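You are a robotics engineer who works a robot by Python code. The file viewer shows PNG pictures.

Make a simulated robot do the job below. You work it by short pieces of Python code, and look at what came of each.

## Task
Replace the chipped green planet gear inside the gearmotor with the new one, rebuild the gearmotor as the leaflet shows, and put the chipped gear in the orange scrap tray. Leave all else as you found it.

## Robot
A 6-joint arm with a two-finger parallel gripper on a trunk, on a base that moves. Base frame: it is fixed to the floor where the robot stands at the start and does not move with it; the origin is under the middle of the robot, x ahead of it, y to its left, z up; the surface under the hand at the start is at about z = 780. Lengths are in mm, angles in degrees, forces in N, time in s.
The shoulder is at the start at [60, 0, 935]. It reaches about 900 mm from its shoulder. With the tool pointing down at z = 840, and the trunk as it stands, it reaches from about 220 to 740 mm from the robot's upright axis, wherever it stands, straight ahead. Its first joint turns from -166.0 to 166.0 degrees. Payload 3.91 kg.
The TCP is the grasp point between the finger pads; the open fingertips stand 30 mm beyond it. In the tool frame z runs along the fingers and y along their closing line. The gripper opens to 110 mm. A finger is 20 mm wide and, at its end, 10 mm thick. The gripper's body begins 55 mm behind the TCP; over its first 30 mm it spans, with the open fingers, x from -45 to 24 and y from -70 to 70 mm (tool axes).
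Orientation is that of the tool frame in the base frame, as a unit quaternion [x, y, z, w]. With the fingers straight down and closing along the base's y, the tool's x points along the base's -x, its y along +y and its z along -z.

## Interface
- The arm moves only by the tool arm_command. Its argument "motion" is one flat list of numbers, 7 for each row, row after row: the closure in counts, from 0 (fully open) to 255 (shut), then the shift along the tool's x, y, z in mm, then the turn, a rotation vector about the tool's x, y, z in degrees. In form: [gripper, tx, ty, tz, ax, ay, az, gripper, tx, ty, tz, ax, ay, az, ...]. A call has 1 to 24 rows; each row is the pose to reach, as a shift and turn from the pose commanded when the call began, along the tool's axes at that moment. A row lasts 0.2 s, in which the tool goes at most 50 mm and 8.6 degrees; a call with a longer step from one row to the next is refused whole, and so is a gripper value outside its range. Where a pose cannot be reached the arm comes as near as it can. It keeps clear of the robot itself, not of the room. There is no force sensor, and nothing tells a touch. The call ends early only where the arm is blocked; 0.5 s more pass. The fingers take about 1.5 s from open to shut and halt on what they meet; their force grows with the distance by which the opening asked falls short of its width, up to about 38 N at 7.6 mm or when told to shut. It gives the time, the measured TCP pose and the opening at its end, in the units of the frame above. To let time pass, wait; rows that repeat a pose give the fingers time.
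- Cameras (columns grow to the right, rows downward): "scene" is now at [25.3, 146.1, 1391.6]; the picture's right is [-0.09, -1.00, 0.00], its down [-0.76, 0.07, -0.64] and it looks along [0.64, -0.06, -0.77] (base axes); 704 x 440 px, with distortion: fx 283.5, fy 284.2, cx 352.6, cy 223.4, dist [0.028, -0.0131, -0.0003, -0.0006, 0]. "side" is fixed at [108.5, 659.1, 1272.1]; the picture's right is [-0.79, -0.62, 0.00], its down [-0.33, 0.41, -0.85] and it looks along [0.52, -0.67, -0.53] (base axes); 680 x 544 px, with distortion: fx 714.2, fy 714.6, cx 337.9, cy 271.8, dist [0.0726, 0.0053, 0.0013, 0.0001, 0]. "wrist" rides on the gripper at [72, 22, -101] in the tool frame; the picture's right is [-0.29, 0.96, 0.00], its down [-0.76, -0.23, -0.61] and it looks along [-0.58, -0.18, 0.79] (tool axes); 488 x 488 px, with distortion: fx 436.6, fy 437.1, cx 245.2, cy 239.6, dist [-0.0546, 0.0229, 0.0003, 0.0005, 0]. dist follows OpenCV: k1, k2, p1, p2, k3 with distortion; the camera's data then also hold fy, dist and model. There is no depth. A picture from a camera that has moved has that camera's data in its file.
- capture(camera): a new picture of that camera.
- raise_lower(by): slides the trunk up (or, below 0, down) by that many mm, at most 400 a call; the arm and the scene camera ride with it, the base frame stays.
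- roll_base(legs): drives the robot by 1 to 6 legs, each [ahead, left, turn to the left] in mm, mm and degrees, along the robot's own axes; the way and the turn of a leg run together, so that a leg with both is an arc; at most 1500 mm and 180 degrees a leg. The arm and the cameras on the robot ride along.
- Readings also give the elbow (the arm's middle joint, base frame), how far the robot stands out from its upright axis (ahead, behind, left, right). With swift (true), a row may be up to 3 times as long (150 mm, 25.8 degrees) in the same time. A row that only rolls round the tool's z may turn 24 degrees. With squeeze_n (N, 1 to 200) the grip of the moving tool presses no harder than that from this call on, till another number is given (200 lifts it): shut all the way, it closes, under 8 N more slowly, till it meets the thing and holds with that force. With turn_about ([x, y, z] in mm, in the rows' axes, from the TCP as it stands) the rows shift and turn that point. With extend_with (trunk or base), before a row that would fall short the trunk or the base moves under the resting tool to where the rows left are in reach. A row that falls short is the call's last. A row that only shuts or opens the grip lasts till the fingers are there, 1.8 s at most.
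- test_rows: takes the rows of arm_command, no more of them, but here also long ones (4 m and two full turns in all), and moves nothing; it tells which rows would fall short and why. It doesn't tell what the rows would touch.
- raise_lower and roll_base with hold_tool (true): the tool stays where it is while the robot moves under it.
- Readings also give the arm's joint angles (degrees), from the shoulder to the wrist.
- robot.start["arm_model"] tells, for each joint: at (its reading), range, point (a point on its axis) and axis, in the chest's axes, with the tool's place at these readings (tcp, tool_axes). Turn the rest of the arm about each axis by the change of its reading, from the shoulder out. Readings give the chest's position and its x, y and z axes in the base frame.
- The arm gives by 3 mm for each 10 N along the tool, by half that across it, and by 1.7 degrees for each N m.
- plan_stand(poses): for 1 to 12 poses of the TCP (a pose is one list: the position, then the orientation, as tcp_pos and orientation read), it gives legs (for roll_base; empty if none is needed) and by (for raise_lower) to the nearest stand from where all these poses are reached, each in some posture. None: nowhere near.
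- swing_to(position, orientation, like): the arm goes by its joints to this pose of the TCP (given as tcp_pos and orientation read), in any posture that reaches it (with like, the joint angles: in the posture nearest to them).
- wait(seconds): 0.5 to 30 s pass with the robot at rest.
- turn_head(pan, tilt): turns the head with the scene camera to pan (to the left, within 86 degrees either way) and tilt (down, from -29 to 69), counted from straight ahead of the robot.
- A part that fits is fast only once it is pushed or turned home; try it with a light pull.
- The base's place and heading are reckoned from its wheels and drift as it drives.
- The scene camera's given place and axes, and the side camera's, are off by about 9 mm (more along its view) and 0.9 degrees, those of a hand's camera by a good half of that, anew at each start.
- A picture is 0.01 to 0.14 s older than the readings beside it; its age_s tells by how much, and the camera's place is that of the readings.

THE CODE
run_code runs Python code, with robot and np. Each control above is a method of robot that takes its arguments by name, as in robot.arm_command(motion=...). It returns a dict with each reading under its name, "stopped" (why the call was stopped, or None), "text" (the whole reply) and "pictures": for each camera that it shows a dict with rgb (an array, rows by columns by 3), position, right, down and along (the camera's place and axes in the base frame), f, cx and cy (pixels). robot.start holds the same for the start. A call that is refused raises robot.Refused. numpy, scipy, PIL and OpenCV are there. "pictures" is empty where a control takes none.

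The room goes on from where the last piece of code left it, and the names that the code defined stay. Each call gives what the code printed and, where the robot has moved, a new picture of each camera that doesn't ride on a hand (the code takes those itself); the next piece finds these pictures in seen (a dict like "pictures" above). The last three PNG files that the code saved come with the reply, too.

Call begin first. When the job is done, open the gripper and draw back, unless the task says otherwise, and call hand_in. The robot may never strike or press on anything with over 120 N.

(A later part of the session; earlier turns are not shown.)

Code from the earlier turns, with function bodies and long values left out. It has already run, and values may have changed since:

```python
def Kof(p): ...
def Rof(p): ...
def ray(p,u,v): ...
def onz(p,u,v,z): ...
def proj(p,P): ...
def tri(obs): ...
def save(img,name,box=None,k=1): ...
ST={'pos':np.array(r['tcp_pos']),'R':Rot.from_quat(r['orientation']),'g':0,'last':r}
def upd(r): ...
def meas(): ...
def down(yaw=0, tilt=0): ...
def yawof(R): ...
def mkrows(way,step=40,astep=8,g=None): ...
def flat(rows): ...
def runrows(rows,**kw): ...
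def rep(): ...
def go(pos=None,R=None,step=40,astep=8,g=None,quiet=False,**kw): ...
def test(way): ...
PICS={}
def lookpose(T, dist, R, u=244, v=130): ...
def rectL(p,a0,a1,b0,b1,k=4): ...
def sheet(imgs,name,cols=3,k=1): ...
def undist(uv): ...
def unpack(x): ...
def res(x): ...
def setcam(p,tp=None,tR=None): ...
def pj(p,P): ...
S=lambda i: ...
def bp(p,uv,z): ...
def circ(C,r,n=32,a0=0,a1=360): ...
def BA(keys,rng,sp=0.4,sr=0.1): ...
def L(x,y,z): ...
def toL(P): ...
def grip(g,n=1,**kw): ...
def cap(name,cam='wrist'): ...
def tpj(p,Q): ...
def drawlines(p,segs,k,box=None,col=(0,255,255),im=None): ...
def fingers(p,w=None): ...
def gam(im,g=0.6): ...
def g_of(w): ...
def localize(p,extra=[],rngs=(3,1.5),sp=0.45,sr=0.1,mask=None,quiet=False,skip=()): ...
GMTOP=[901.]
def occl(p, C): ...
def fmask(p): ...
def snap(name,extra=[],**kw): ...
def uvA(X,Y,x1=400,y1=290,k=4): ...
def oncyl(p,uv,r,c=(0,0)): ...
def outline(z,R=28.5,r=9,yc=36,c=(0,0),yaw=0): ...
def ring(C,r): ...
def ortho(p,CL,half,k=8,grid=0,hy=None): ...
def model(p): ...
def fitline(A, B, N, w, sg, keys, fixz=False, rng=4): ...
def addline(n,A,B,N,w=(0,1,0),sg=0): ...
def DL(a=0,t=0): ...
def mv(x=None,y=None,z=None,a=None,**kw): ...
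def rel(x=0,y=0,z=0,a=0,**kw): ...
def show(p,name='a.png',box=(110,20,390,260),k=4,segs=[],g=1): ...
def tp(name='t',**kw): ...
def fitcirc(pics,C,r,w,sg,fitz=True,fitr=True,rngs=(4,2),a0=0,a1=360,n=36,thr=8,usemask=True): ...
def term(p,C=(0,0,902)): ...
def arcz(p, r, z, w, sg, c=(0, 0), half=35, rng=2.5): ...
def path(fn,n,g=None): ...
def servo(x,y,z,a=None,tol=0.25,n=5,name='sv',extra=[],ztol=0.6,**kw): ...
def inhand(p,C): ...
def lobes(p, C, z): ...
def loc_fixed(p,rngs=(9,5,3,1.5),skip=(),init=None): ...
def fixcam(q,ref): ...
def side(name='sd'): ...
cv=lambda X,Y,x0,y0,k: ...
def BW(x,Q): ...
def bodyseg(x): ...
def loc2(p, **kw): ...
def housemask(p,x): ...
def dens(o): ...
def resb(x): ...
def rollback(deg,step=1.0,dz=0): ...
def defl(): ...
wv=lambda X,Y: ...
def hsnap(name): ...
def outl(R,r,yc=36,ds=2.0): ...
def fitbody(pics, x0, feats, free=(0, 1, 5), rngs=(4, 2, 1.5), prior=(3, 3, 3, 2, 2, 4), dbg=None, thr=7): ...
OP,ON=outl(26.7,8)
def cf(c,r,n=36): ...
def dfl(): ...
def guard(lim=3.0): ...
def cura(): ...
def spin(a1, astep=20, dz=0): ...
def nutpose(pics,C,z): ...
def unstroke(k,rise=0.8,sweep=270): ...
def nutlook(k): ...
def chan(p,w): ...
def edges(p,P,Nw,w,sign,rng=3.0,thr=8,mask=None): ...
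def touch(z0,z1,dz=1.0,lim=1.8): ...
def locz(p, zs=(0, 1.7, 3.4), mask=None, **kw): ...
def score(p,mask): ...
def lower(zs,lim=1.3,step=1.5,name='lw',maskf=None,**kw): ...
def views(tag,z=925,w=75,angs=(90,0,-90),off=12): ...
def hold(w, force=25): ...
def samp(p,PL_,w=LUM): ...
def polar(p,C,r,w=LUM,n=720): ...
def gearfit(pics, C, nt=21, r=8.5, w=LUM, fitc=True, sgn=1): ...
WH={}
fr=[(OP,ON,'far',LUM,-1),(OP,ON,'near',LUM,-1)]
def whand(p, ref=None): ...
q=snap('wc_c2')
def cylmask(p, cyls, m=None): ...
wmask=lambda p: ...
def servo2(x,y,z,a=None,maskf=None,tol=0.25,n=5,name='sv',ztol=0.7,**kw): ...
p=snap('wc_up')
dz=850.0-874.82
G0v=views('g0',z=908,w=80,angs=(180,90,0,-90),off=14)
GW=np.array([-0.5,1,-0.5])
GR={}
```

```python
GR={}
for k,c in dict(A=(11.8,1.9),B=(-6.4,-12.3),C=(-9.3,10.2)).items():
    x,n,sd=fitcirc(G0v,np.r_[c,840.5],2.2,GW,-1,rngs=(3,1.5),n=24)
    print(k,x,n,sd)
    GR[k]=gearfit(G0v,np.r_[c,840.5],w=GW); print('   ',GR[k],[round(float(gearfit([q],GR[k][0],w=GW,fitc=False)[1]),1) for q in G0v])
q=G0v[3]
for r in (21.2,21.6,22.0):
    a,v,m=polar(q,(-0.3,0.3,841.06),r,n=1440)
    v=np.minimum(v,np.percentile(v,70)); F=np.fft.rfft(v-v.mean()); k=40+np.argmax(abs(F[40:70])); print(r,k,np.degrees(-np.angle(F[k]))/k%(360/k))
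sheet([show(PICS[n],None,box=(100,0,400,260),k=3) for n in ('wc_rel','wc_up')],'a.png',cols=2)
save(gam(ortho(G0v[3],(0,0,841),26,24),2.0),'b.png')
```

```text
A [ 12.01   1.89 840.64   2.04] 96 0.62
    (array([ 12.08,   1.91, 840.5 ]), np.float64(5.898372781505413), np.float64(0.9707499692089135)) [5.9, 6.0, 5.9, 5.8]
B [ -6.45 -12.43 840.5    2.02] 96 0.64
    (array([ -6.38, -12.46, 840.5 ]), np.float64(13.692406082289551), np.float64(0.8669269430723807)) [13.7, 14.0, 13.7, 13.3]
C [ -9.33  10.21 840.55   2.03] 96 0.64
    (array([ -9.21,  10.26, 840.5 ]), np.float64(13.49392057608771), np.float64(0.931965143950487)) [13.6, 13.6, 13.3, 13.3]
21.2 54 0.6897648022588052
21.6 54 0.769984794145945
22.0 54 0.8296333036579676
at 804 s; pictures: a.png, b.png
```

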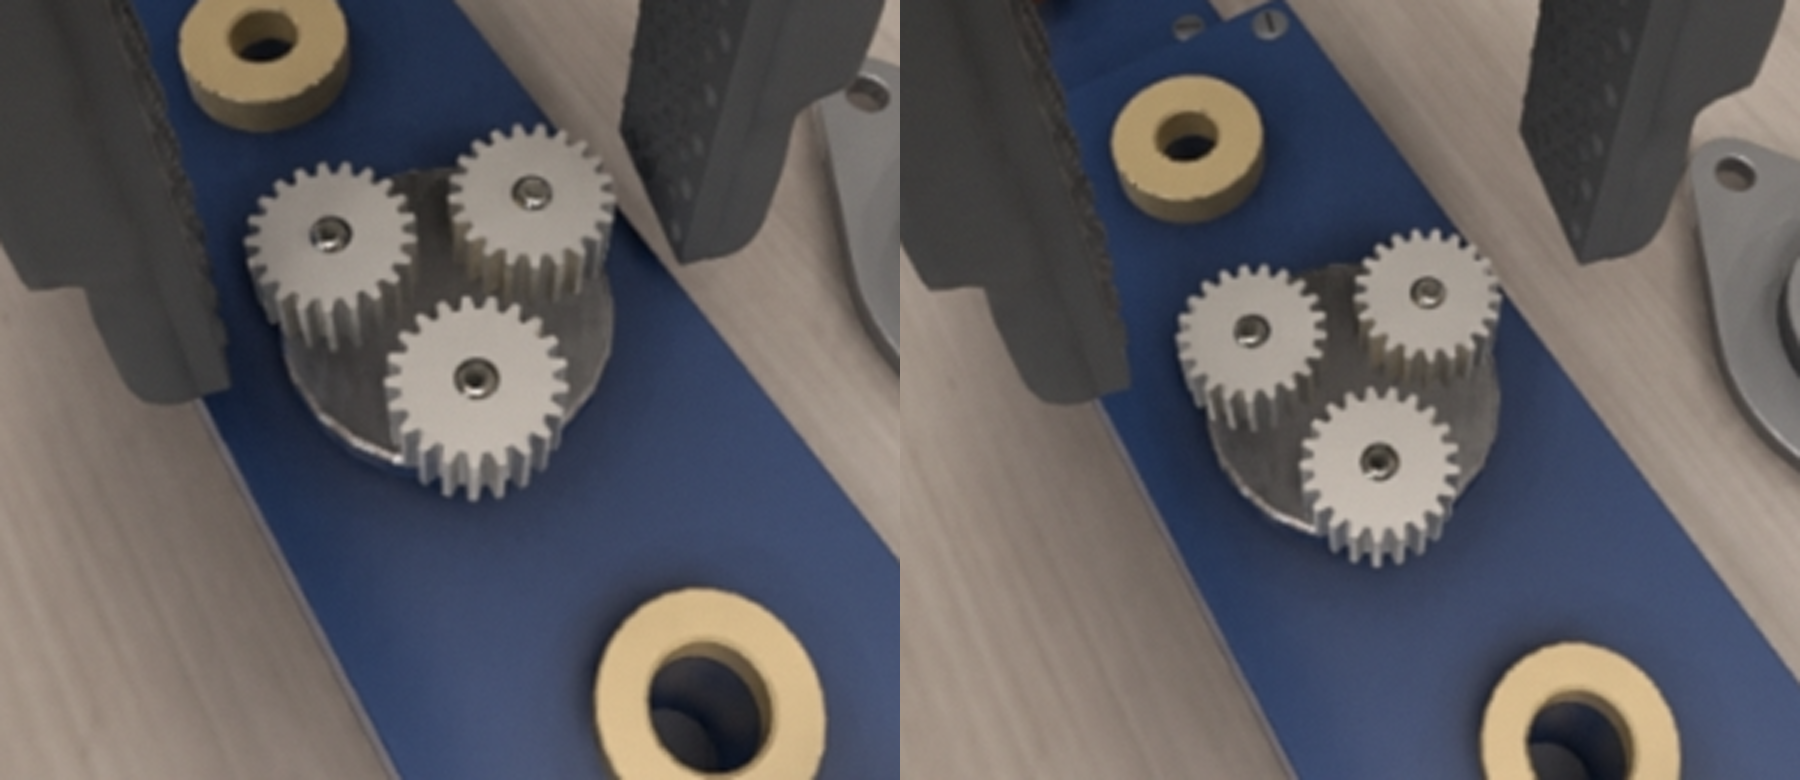

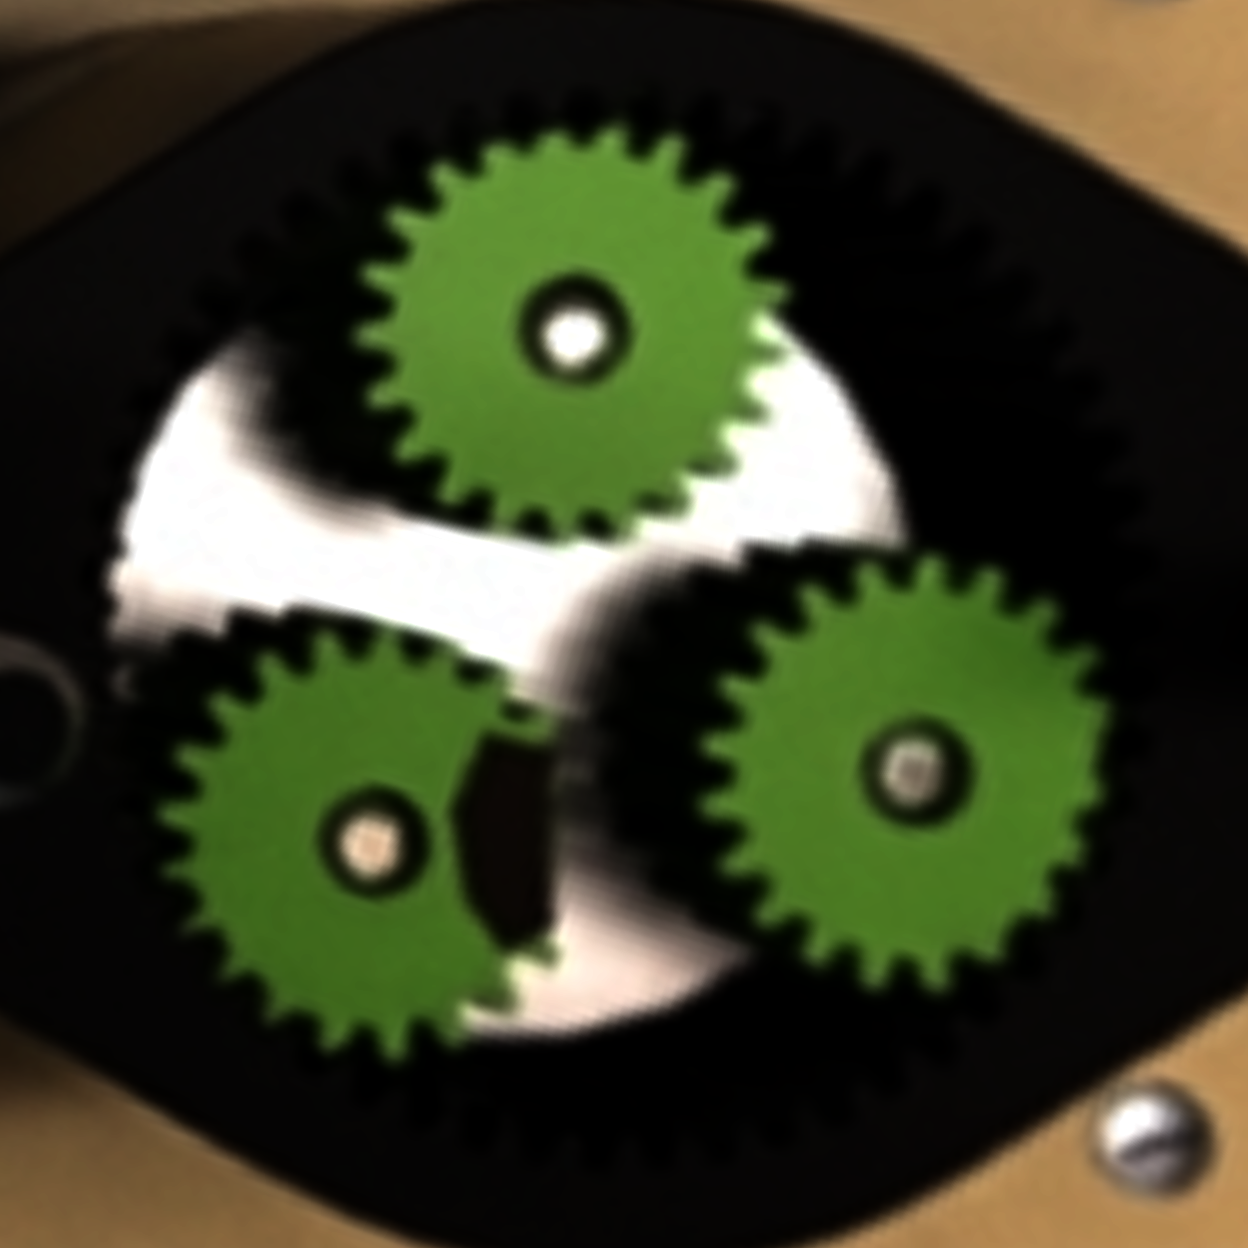

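```python
print([(type(f),len(f)) for f in fr]); print([[np.shape(u) if np.ndim(u)>1 else u for u in f] for f in fr]); print(OP.shape, OP[:3])
```

```text
[(<class 'tuple'>, 5), (<class 'tuple'>, 5)]
[[(104, 3), (104, 3), 'far', (0.33, 0.33, 0.33), -1], [(104, 3), (104, 3), 'near', (0.33, 0.33, 0.33), -1]]
(104, 3) [[ 22.82 -13.87   0.  ]
 [ 23.83 -12.05   0.  ]
 [ 24.69 -10.15   0.  ]]
at 804 s; pictures: none, as the robot has not moved
```

```python
print(fr[0][0][:2],fr[1][0][:2])
RZ=[f[0][0][2] for f in fr]
R2=fitbody(G0v,[-0.26,0.47,841.06,0,0,0.9],fr[:1],free=(0,1,2,5),dbg='b.png')
spin(0); spin(90); grip(g_of(66))
mv(R2[0],R2[1],905,90+R2[5],quiet=True)
p=servo(R2[0],R2[1],875,90+R2[5],name='r2a',step=8,n=3)
mv(z=862.5,step=4,quiet=True); p=snap('r2b'); defl()
show(p,'a.png',box=(60,0,440,280),k=3,g=0.7)
```

```text
[[ 22.82 -13.87   0.  ]
 [ 23.83 -12.05   0.  ]] [[ 22.82 -13.87   0.  ]
 [ 23.83 -12.05   0.  ]]
fit [ -0.36   0.2  840.83   0.     0.     1.11] n 215 rms 0.51 sd [0.02 0.04 0.04 0.08]
servo 2 tcpL [ -0.42   0.58 874.72] cmd [  0.05   0.74 874.79] drot [-0.04  0.03  0.06]
loc: tcpL [ -0.41   0.53 862.4 ] dL [-0.45 -0.2  -0.1 ] drot [0.   0.03 0.04] sd [0.12 0.12 0.15] rms 0.44 44 N2 N3 n-x n+x n-y 
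defl L [-0.72 -0.1   0.2 ] rot [-0.02  0.16 -0.01]
at 814 s; pictures: scene, side, a.png
```

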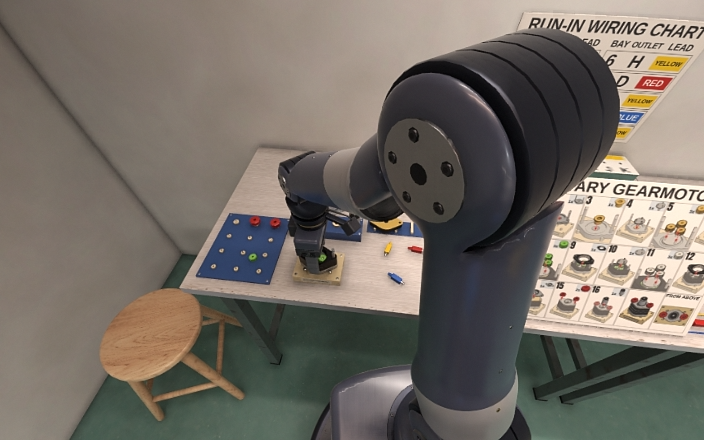

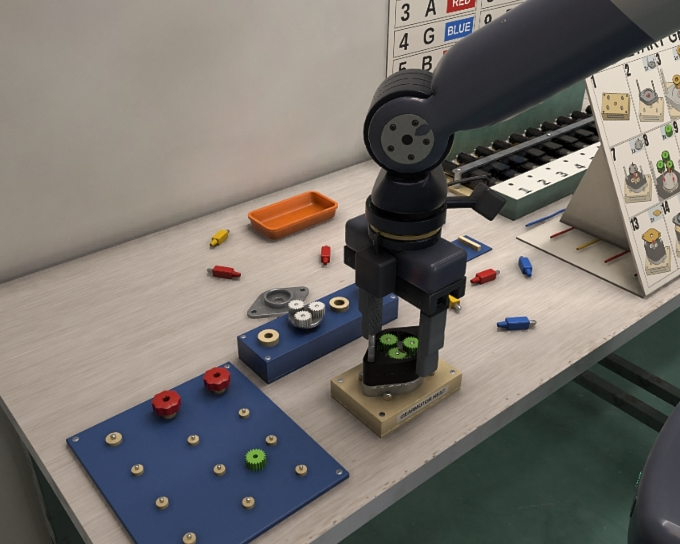

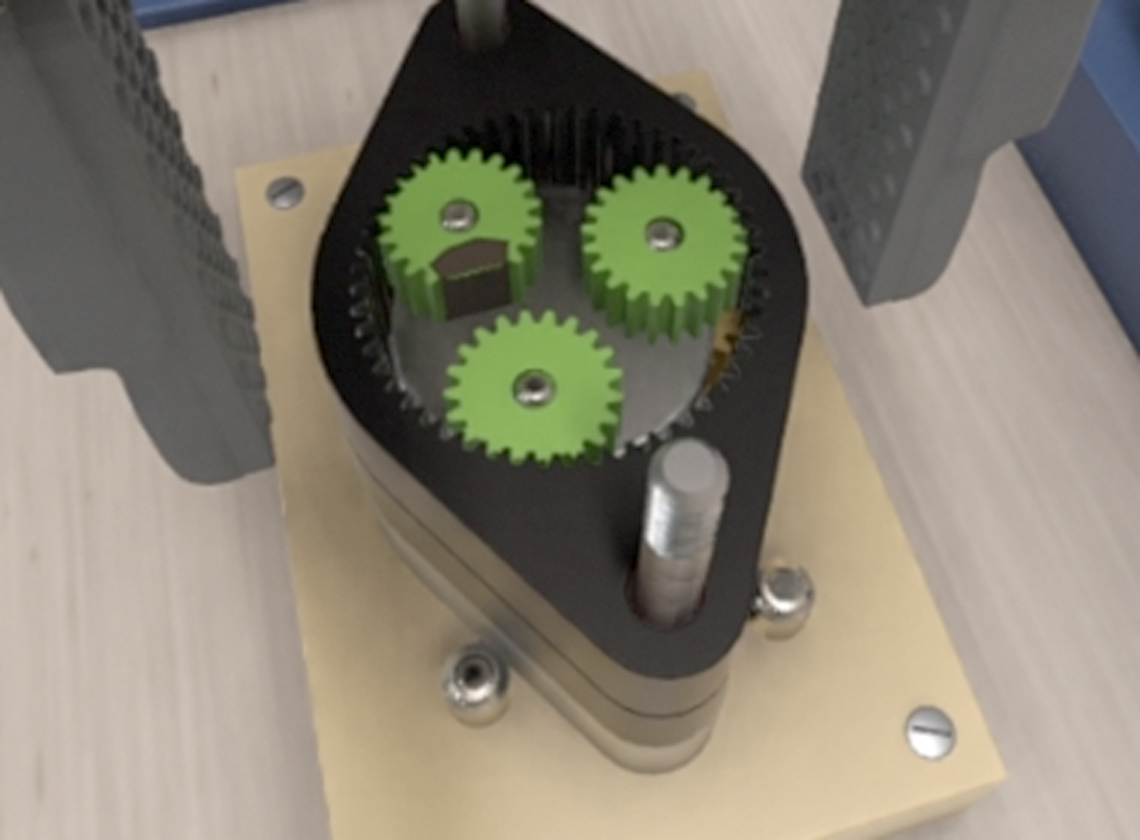

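```python
print(grip(g_of(57),squeeze_n=7)); print(grip(g_of(51),n=3,squeeze_n=7)); print(hold(53.4,24)); p=snap('r2c'); defl()
R2g=dict(p=p,tcp=toL(p['etp']),a=cura(),cmd=toL(ST['pos'])); 
rmask=lambda p: cylmask(p,[((0,0),28,-36,-20),((0,20),19,-36,-20),((0,-20),19,-36,-20),((0,36),9.5,-36,-20),((0,-36),9.5,-36,-20)])
ims=[]
for z in (867.5,877):
    mv(z=z,step=2,quiet=True); upd(robot.wait(seconds=0.5)); q=cap('r2_%d'%z); localize(q,mask=rmask(q)); defl(); ims.append(show(q,None,box=(100,0,400,280),k=3,g=0.7))
sheet(ims,'a.png',cols=2)
s=side(); save(gam(s['rgb'][270:420,330:480],0.7),'b.png',None,6)
```

```text
57.1
53.5
52.9
loc: tcpL [ -0.45   0.79 862.35] dL [-0.5   0.05 -0.15] drot [ 0.01  0.03 -0.02] sd [0.14 0.12 0.22] rms 0.42 31 N3 n-x n+x n-y 
defl L [-0.74  0.    0.3 ] rot [ 0.23  0.11 -0.01]
loc: tcpL [ -0.5    0.32 867.39] dL [-0.55 -0.41 -0.11] drot [-0.01  0.04 -0.01] sd [0.14 0.13 0.22] rms 0.41 33 N3 n-x n+x n-y 
defl L [-0.02 -0.45  0.1 ] rot [ 0.3   0.2  -0.01]
loc: tcpL [ -0.26   0.82 877.15] dL [-0.31  0.09  0.15] drot [0.01 0.02 0.  ] sd [0.15 0.15 0.23] rms 0.40 30 N3 n-x n+x 
defl L [0.23 1.14 0.2 ] rot [ 0.3   0.2  -0.01]
at 820 s; pictures: scene, side, a.png, b.png
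```

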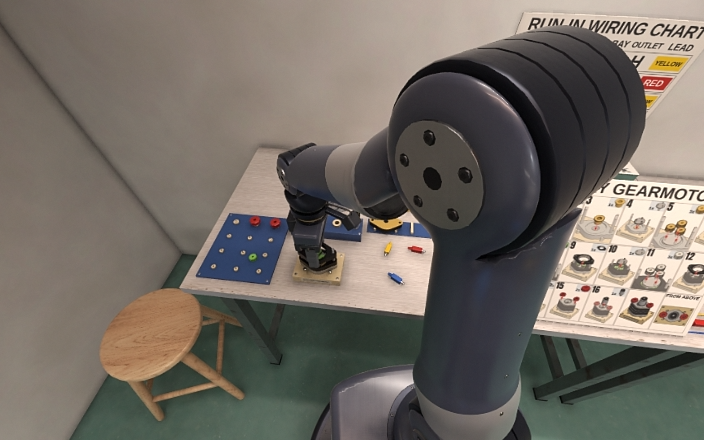

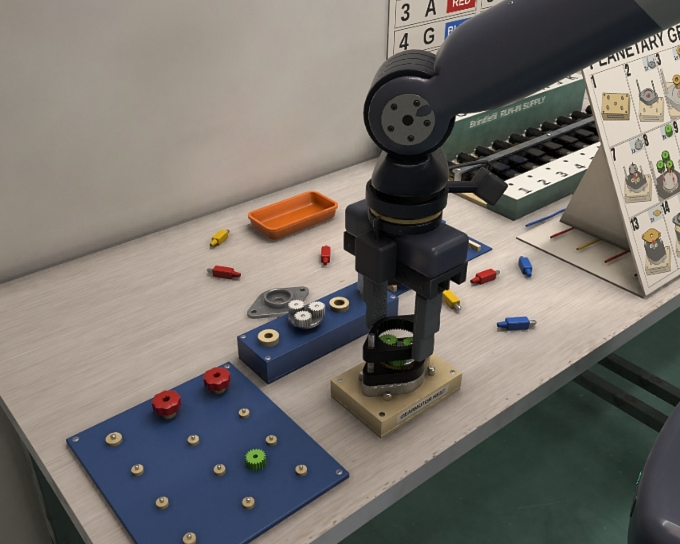

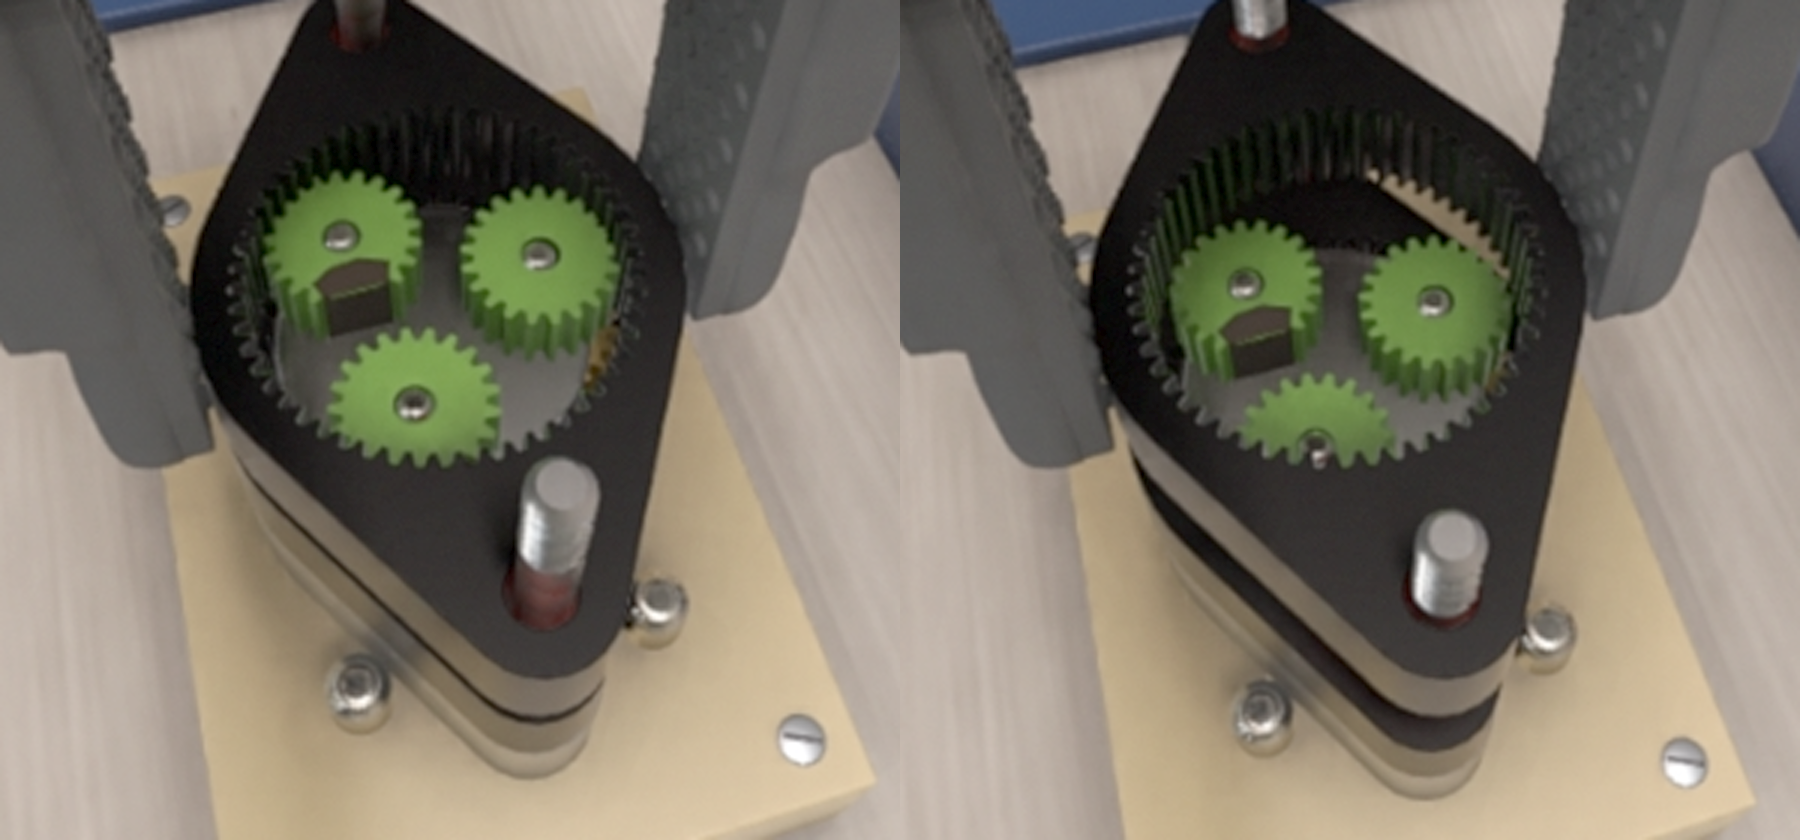

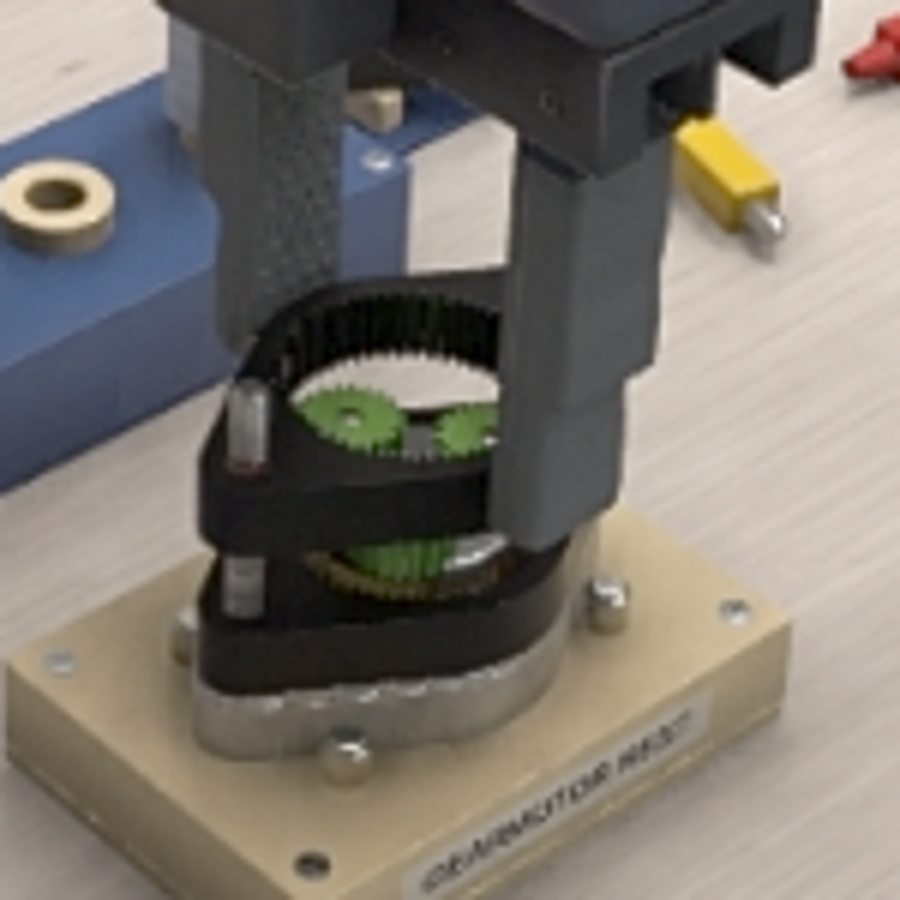

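```python
mv(z=895,step=3,quiet=True); guard(2.5); mv(z=918,step=3,quiet=True); guard(2.5); q=cap('r2_up'); i0=show(q,None,box=(100,0,400,280),k=3,g=0.7)
GMTOP[0]=840
mv(200,105,918,step=25,quiet=True); mv(z=835,step=15,quiet=True); q=cap('r2_tb'); sheet([i0,show(q,None,box=(100,0,400,280),k=3,g=0.7)],'a.png',cols=2)
mv(z=819,step=5,quiet=True); zt=touch(817,812.5,lim=1.5)
```

```text
touch [(817.0, 816.5), (816.0, 815.5), (815.0, 813.3), (814.0, 813.3), (813.0, 813.3)]
at 832 s; pictures: scene, side, a.png
```

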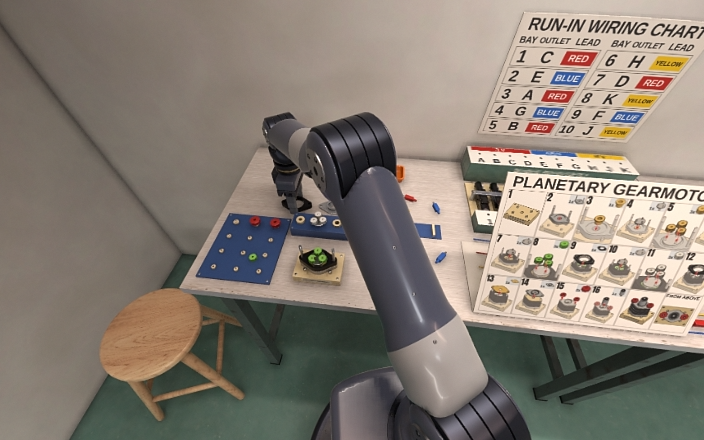

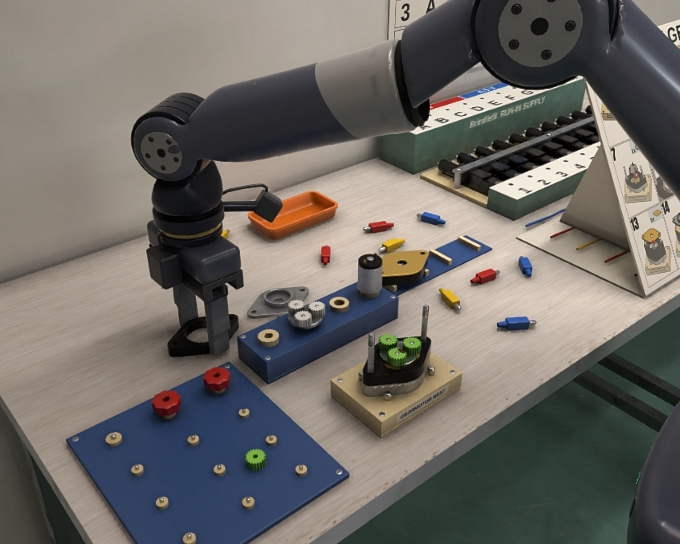

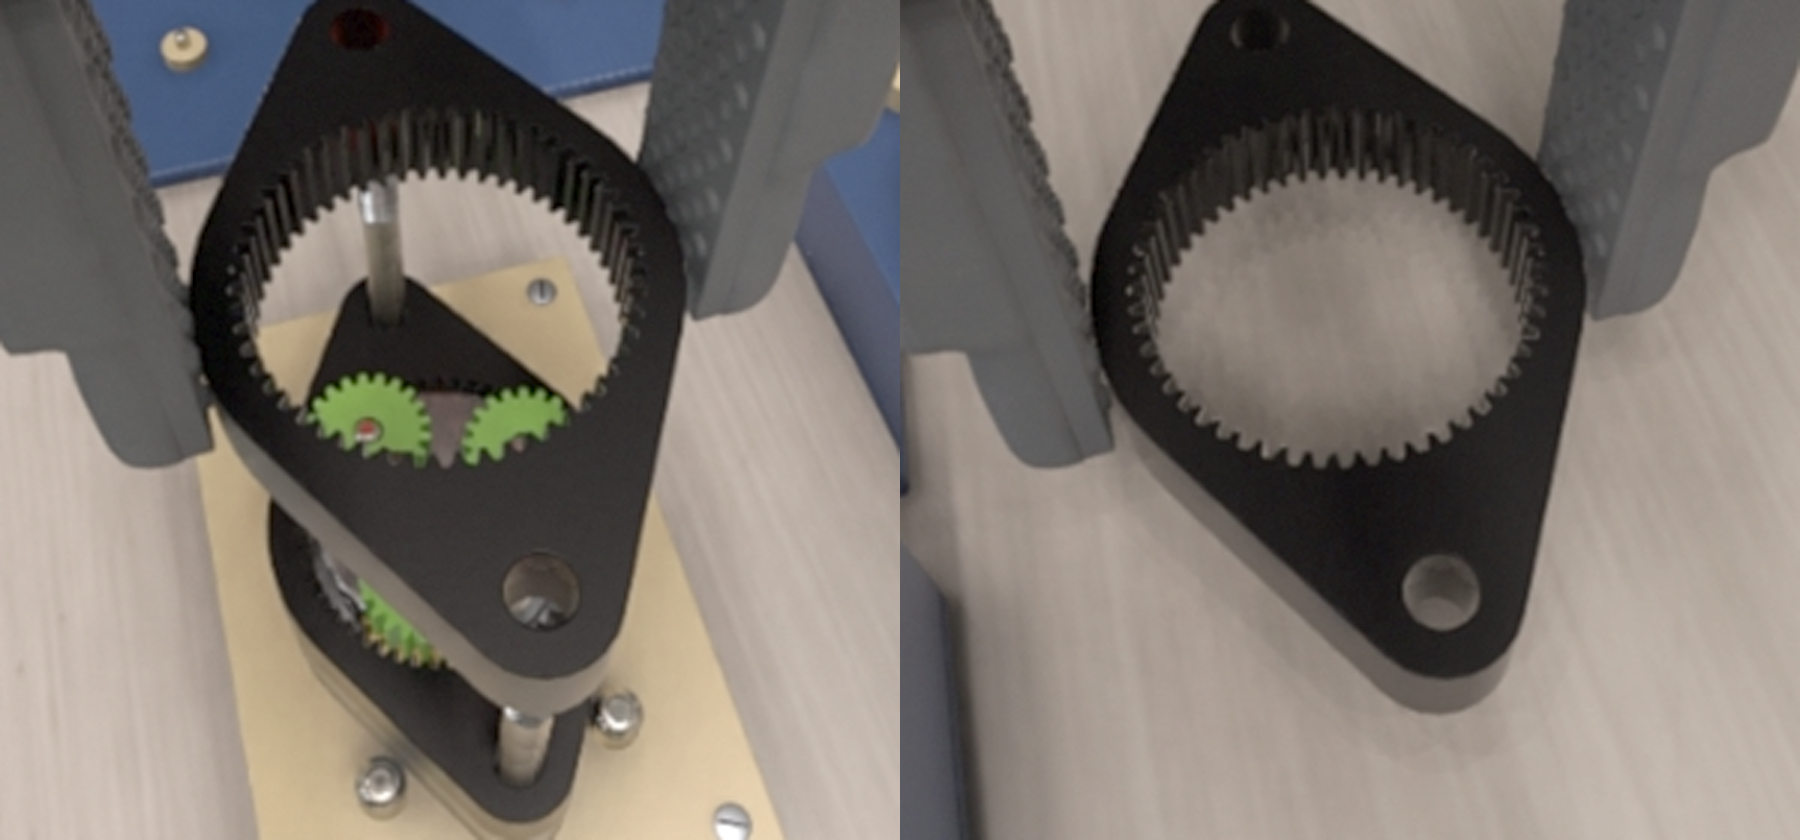

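```python
mv(z=814.9,step=1.5,quiet=True); print(grip(g_of(66),n=2)); p=cap('r2_rel'); R2park=dict(cmd=toL(ST['pos']),a=cura(),p=p)
mv(z=840,step=8,quiet=True); mv(z=912,step=25,quiet=True); mv(0,-14,908,a=90,quiet=True)
G1v=views('g1',z=908,w=80,angs=(90,0,-90),off=14)
for k in 'ABC':
    GR[k]=gearfit(G1v,GR[k][0],w=GW); print(k,GR[k],fitcirc(G1v,GR[k][0],2.05,GW,-1,rngs=(3,1.5),n=24))
sheet([gam(ortho(q,(0,0,840.5),30,10),0.8) for q in G1v],'a.png',cols=3)
def clear(c,a,d,w,obs):
    # clearance of both fingers to round obstacles (x,y,r,thickness that matters)
    ty=np.array([-np.sin(np.radians(a)),np.cos(np.radians(a))]); tx=np.array([np.cos(np.radians(a)),np.sin(np.radians(a))]); c=np.array(c[:2])+d*tx; o=[]
    for x,y,r,th in obs:
        v=np.array([x,y])-c; u=abs(v@tx); t=abs(v@ty); o.append(np.hypot(max(u-10.3,0),max(w/2-t,t-w/2-th,0))-r)
    return np.array(o)
obs=[(*GR['A'][0][:2],9.2,11),(*GR['B'][0][:2],9.2,11),(-0.8,35.7,3,18)]
res=sorted([(min(clear(GR['C'][0],a,d,w,obs).min() for w in (16,19,22)),a,d) for a in range(90,180,2) for d in np.arange(-2,7.1,0.5)],reverse=True)
for r in res[:8]: print(r,clear(GR['C'][0],r[1],r[2],22,obs),clear(GR['C'][0],r[1],r[2],16,obs))
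```

```text
66.0
A (array([ 12.07,   2.21, 840.5 ]), np.float64(5.907377838491249), np.float64(0.9785788517279371)) (array([ 12.02,   2.16, 840.71,   2.01]), 72, np.float64(0.52))
B (array([ -6.36, -11.99, 840.5 ]), np.float64(13.605749505679805), np.float64(0.9736654492816693)) (array([ -6.39, -12.03, 840.64,   1.99]), 72, np.float64(0.4))
C (array([ -9.33,  10.5 , 840.5 ]), np.float64(13.779846365179264), np.float64(0.9650143158506194)) (array([ -9.34,  10.51, 840.67,   2.  ]), 72, np.float64(0.52))
(np.float64(1.493288856642625), 108, np.float64(6.5)) [ 1.49 10.54  1.53] [1.49 9.71 1.53]
(np.float64(1.4649229358909075), 110, np.float64(6.0)) [1.61 9.66 1.46] [1.61 8.92 1.46]
(np.float64(1.3717692909746813), 112, np.float64(5.5)) [1.7  8.77 1.37] [1.7  8.12 1.37]
(np.float64(1.3636413344855285), 106, np.float64(7.0)) [ 1.36 11.41  1.57] [ 1.36 10.5   1.57]
(np.float64(1.3620881498269242), 118, np.float64(3.5)) [1.36 5.57 1.45] [1.36 5.25 1.45]
(np.float64(1.3279573841488457), 116, np.float64(4.0)) [1.33 6.49 1.61] [1.33 6.04 1.61]
(np.float64(1.2733243445463067), 114, np.float64(4.5)) [1.27 7.39 1.75] [1.27 6.83 1.75]
(np.float64(1.2610630358132866), 120, np.float64(3.0)) [1.38 4.66 1.26] [1.38 4.46 1.26]
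at 845 s; pictures: scene, side, a.png
```

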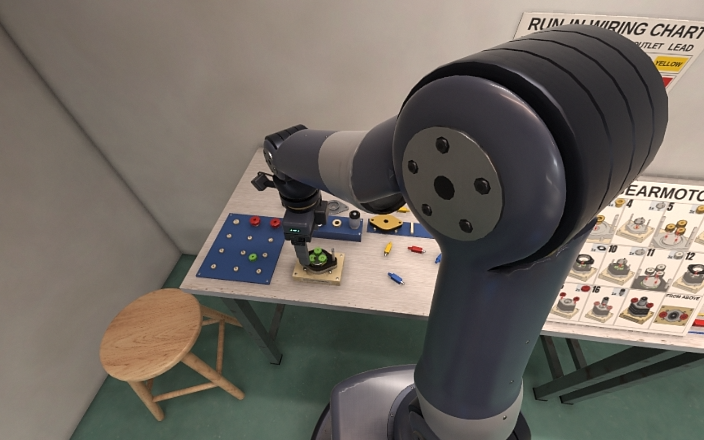

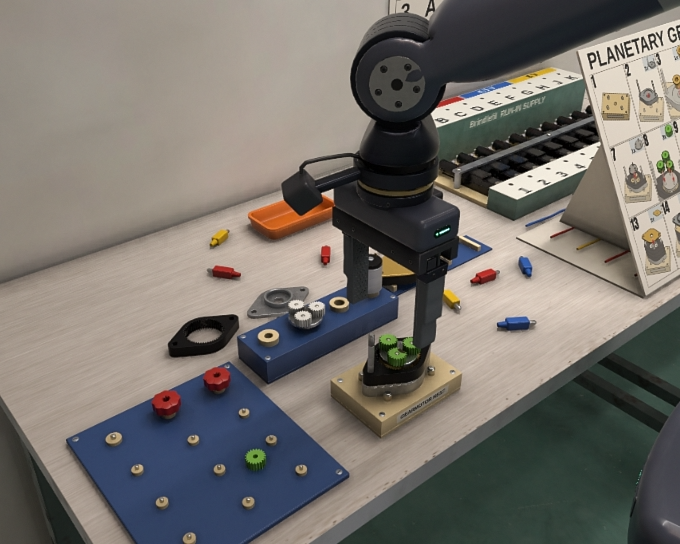

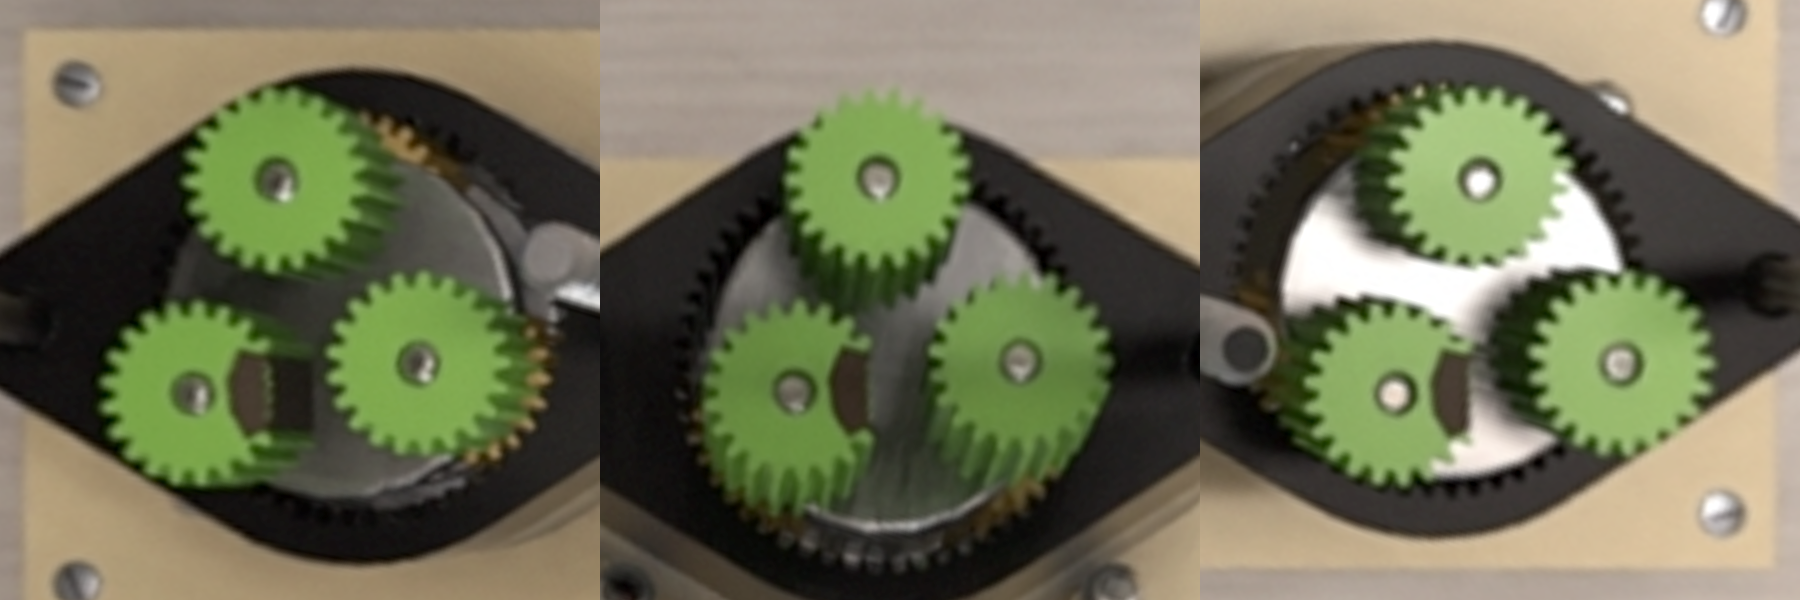

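```python
spin(0); spin(116); grip(g_of(23))
GA=116; GD=3.4; txL=lambda a: np.array([np.cos(np.radians(a)),np.sin(np.radians(a))])
T=GR['C'][0][:2]+GD*txL(GA); print(T)
p=servo(T[0],T[1],905,GA,name='ch0',n=3); i0=show(p,None,box=(100,0,400,280),k=3,g=0.8)
mv(z=897,step=2,quiet=True); p=snap('ch1'); defl(); i1=show(p,None,box=(100,0,400,280),k=3,g=0.8)
sheet([i0,i1],'a.png',cols=2)
s=side(); save(gam(s['rgb'][270:420,330:480],0.7),'b.png',None,6)
```

```text
[-10.82  13.55]
servo 2 tcpL [-11.07  13.71 904.7 ] cmd [-11.18  13.94 905.44] drot [-0.15  0.14  0.18]
loc: tcpL [-10.62  13.67 896.54] dL [ 0.56 -0.27 -0.46] drot [-0.16  0.13  0.19] sd [0.11 0.13 0.17] rms 0.37 130 B4 K2 N1 P11 P12 P32 n-x n+x n+y 
defl L [ 0.89  0.73 -1.2 ] rot [-0.    0.26  0.1 ]
at 854 s; pictures: scene, side, a.png, b.png
```

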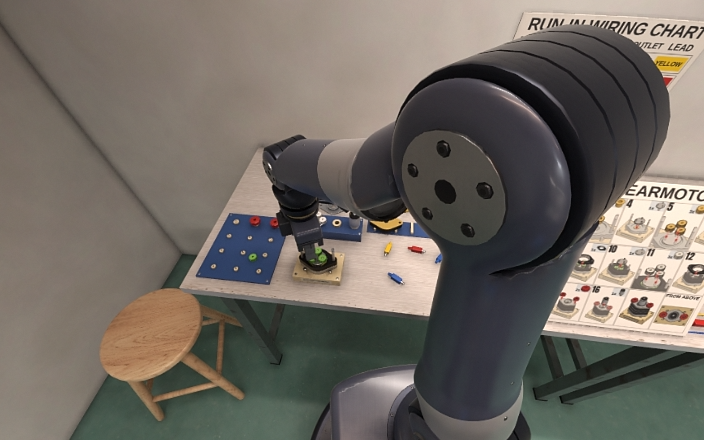

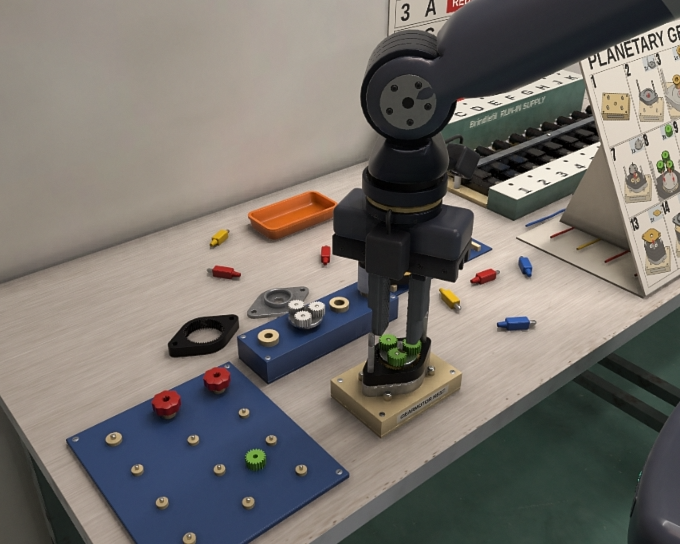

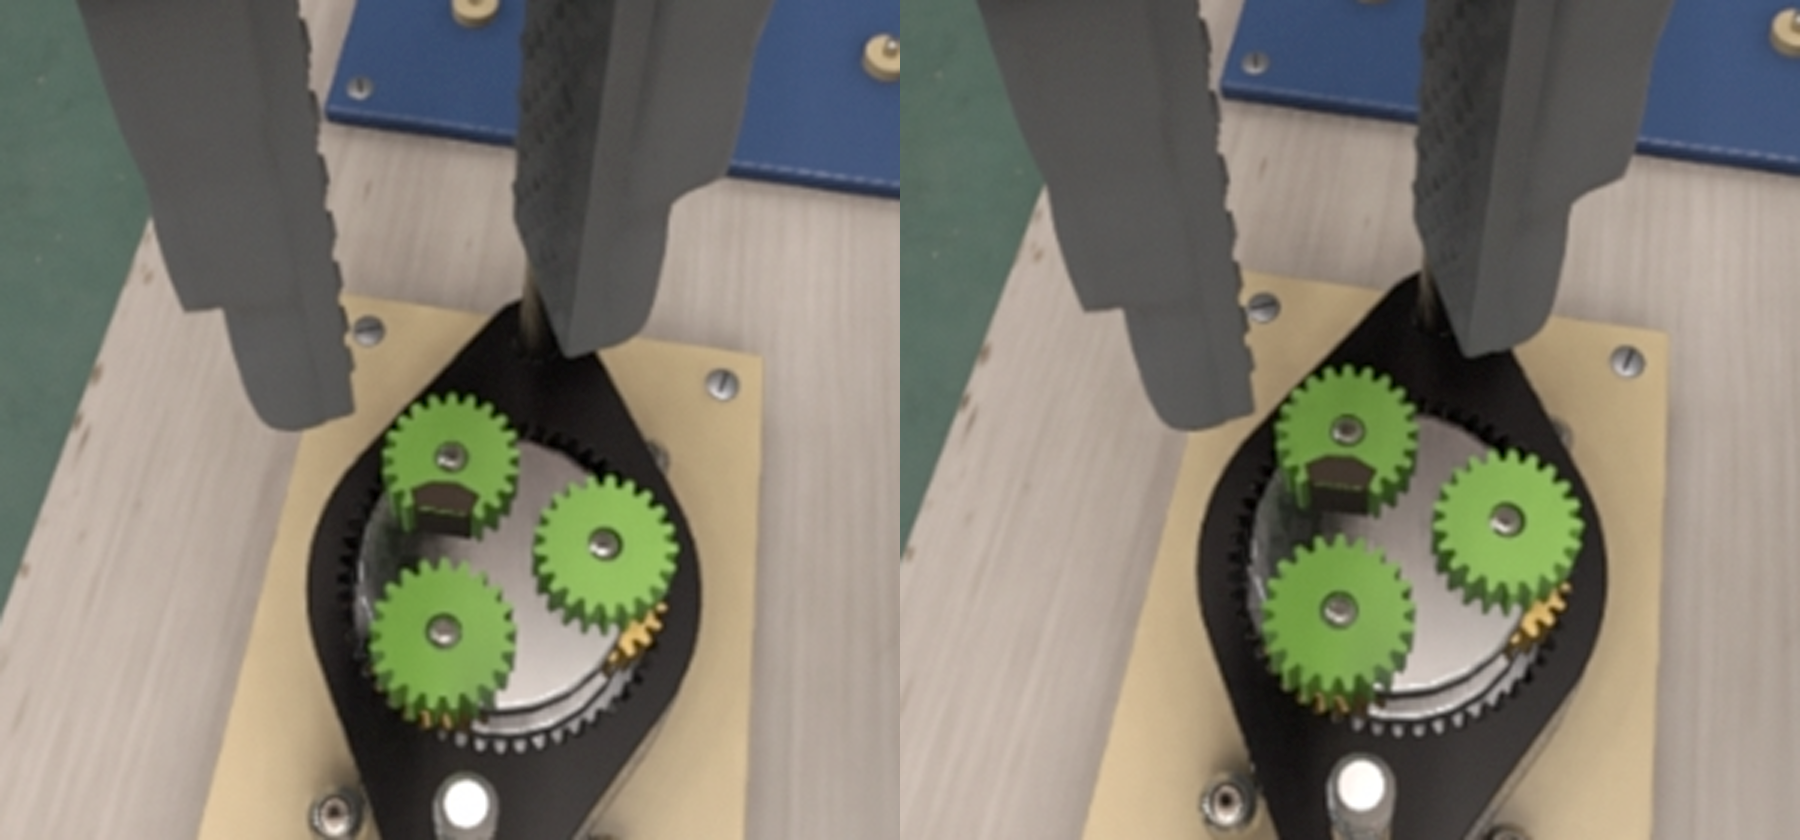

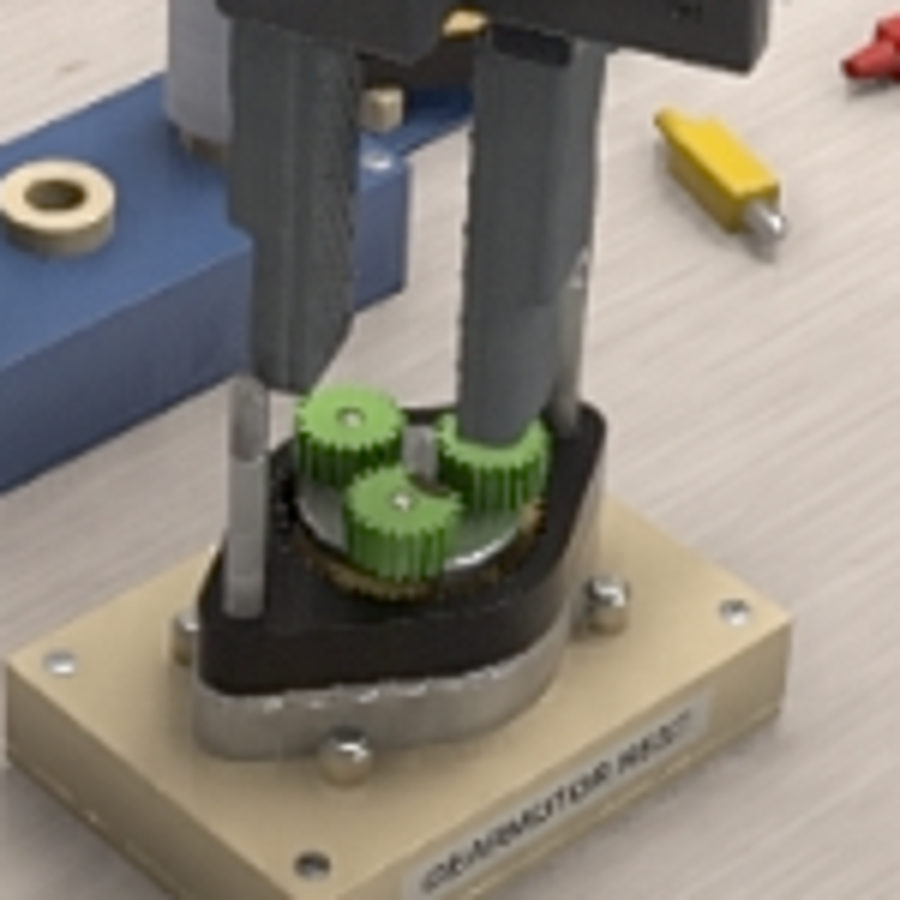

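```python
def gcheck(p,ks='AB'):
    o=[gearfit([p],GR[k][0],w=GW) for k in ks]; print('    ',' '.join('%s d%s ph%.1f'%(k,np.round(x[0][:2]-GR[k][0][:2],2),x[1]) for k,x in zip(ks,o))); return max(np.hypot(*(x[0][:2]-GR[k][0][:2])) for k,x in zip(ks,o))
for z in (890,886,883,878,873,870,867,864.2):
    p=lower([z],lim=1.0,step=2); d=gcheck(p,'ABC')
    if toL(p['etp'])[2]-z>1.0 or d>1.0: break
show(p,'a.png',box=(100,0,400,280),k=4,g=0.8)
s=side(); save(gam(s['rgb'][270:420,330:480],0.7),'b.png',None,6)
```

```text
z 890.0 tcpL [-11.25  13.52 889.12] dz -0.88 (meas -0.5) w 22.7 sc 116 drot [-0.08  0.13  0.2 ]
     A d[-0.05  0.01] ph5.9 B d[ 0.01 -0.02] ph13.6 C d[ 0.01 -0.01] ph13.8
 z 886.0 tcpL [-10.87  13.65 885.84] dz -0.16 (meas 0.1) w 22.7 sc 109 drot [-0.12  0.11  0.2 ]
     A d[-0.06 -0.04] ph6.0 B d[-0.05 -0.06] ph13.7 C d[-0.05 -0.05] ph13.8
 z 883.0 tcpL [-10.3   13.27 882.11] dz -0.89 (meas -0.5) w 22.7 sc 94 drot [-0.1   0.09  0.19]
     A d[-0.1  -0.08] ph5.9 B d[-0.08 -0.09] ph13.7 C d[-0.08 -0.07] ph13.8
 z 878.0 tcpL [-10.84  13.42 877.01] dz -0.99 (meas -0.8) w 22.7 sc 89 drot [-0.12  0.07  0.19]
     A d[-0.13 -0.06] ph5.9 B d[-0.12 -0.09] ph13.6 C d[-0.11 -0.09] ph13.6
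 z 873.0 tcpL [-10.89  13.31 871.89] dz -1.11 (meas -2.2) w 22.7 sc 84 drot [-0.13  0.04  0.19]
     A d[-0.12 -0.01] ph6.0 B d[-0.08 -0.04] ph13.7 C d[-0.06 -0.07] ph13.7
 z 870.0 tcpL [-10.45  13.5  869.24] dz -0.76 (meas -0.8) w 22.7 sc 78 drot [-0.13  0.05  0.19]
     A d[-0.12  0.03] ph5.9 B d[-0.07 -0.  ] ph13.7 C d[-0.09  0.01] ph13.8
 z 867.0 tcpL [-10.86  13.97 866.25] dz -0.75 (meas -0.8) w 22.7 sc 78 drot [-0.13  0.03  0.21]
     A d[-0.12 -0.03] ph5.9 B d[-0.1  -0.11] ph13.7 C d[-0.09 -0.1 ] ph13.9
 z 864.2 tcpL [-11.29  13.71 863.45] dz -0.75 (meas -0.6) w 22.7 sc 65 drot [-0.12  0.06  0.19]
     A d[-0.1   0.03] ph5.8 B d[-0.08 -0.03] ph13.7 C d[-0.08 -0.08] ph13.8
at 864 s; pictures: scene, side, a.png, b.png
```

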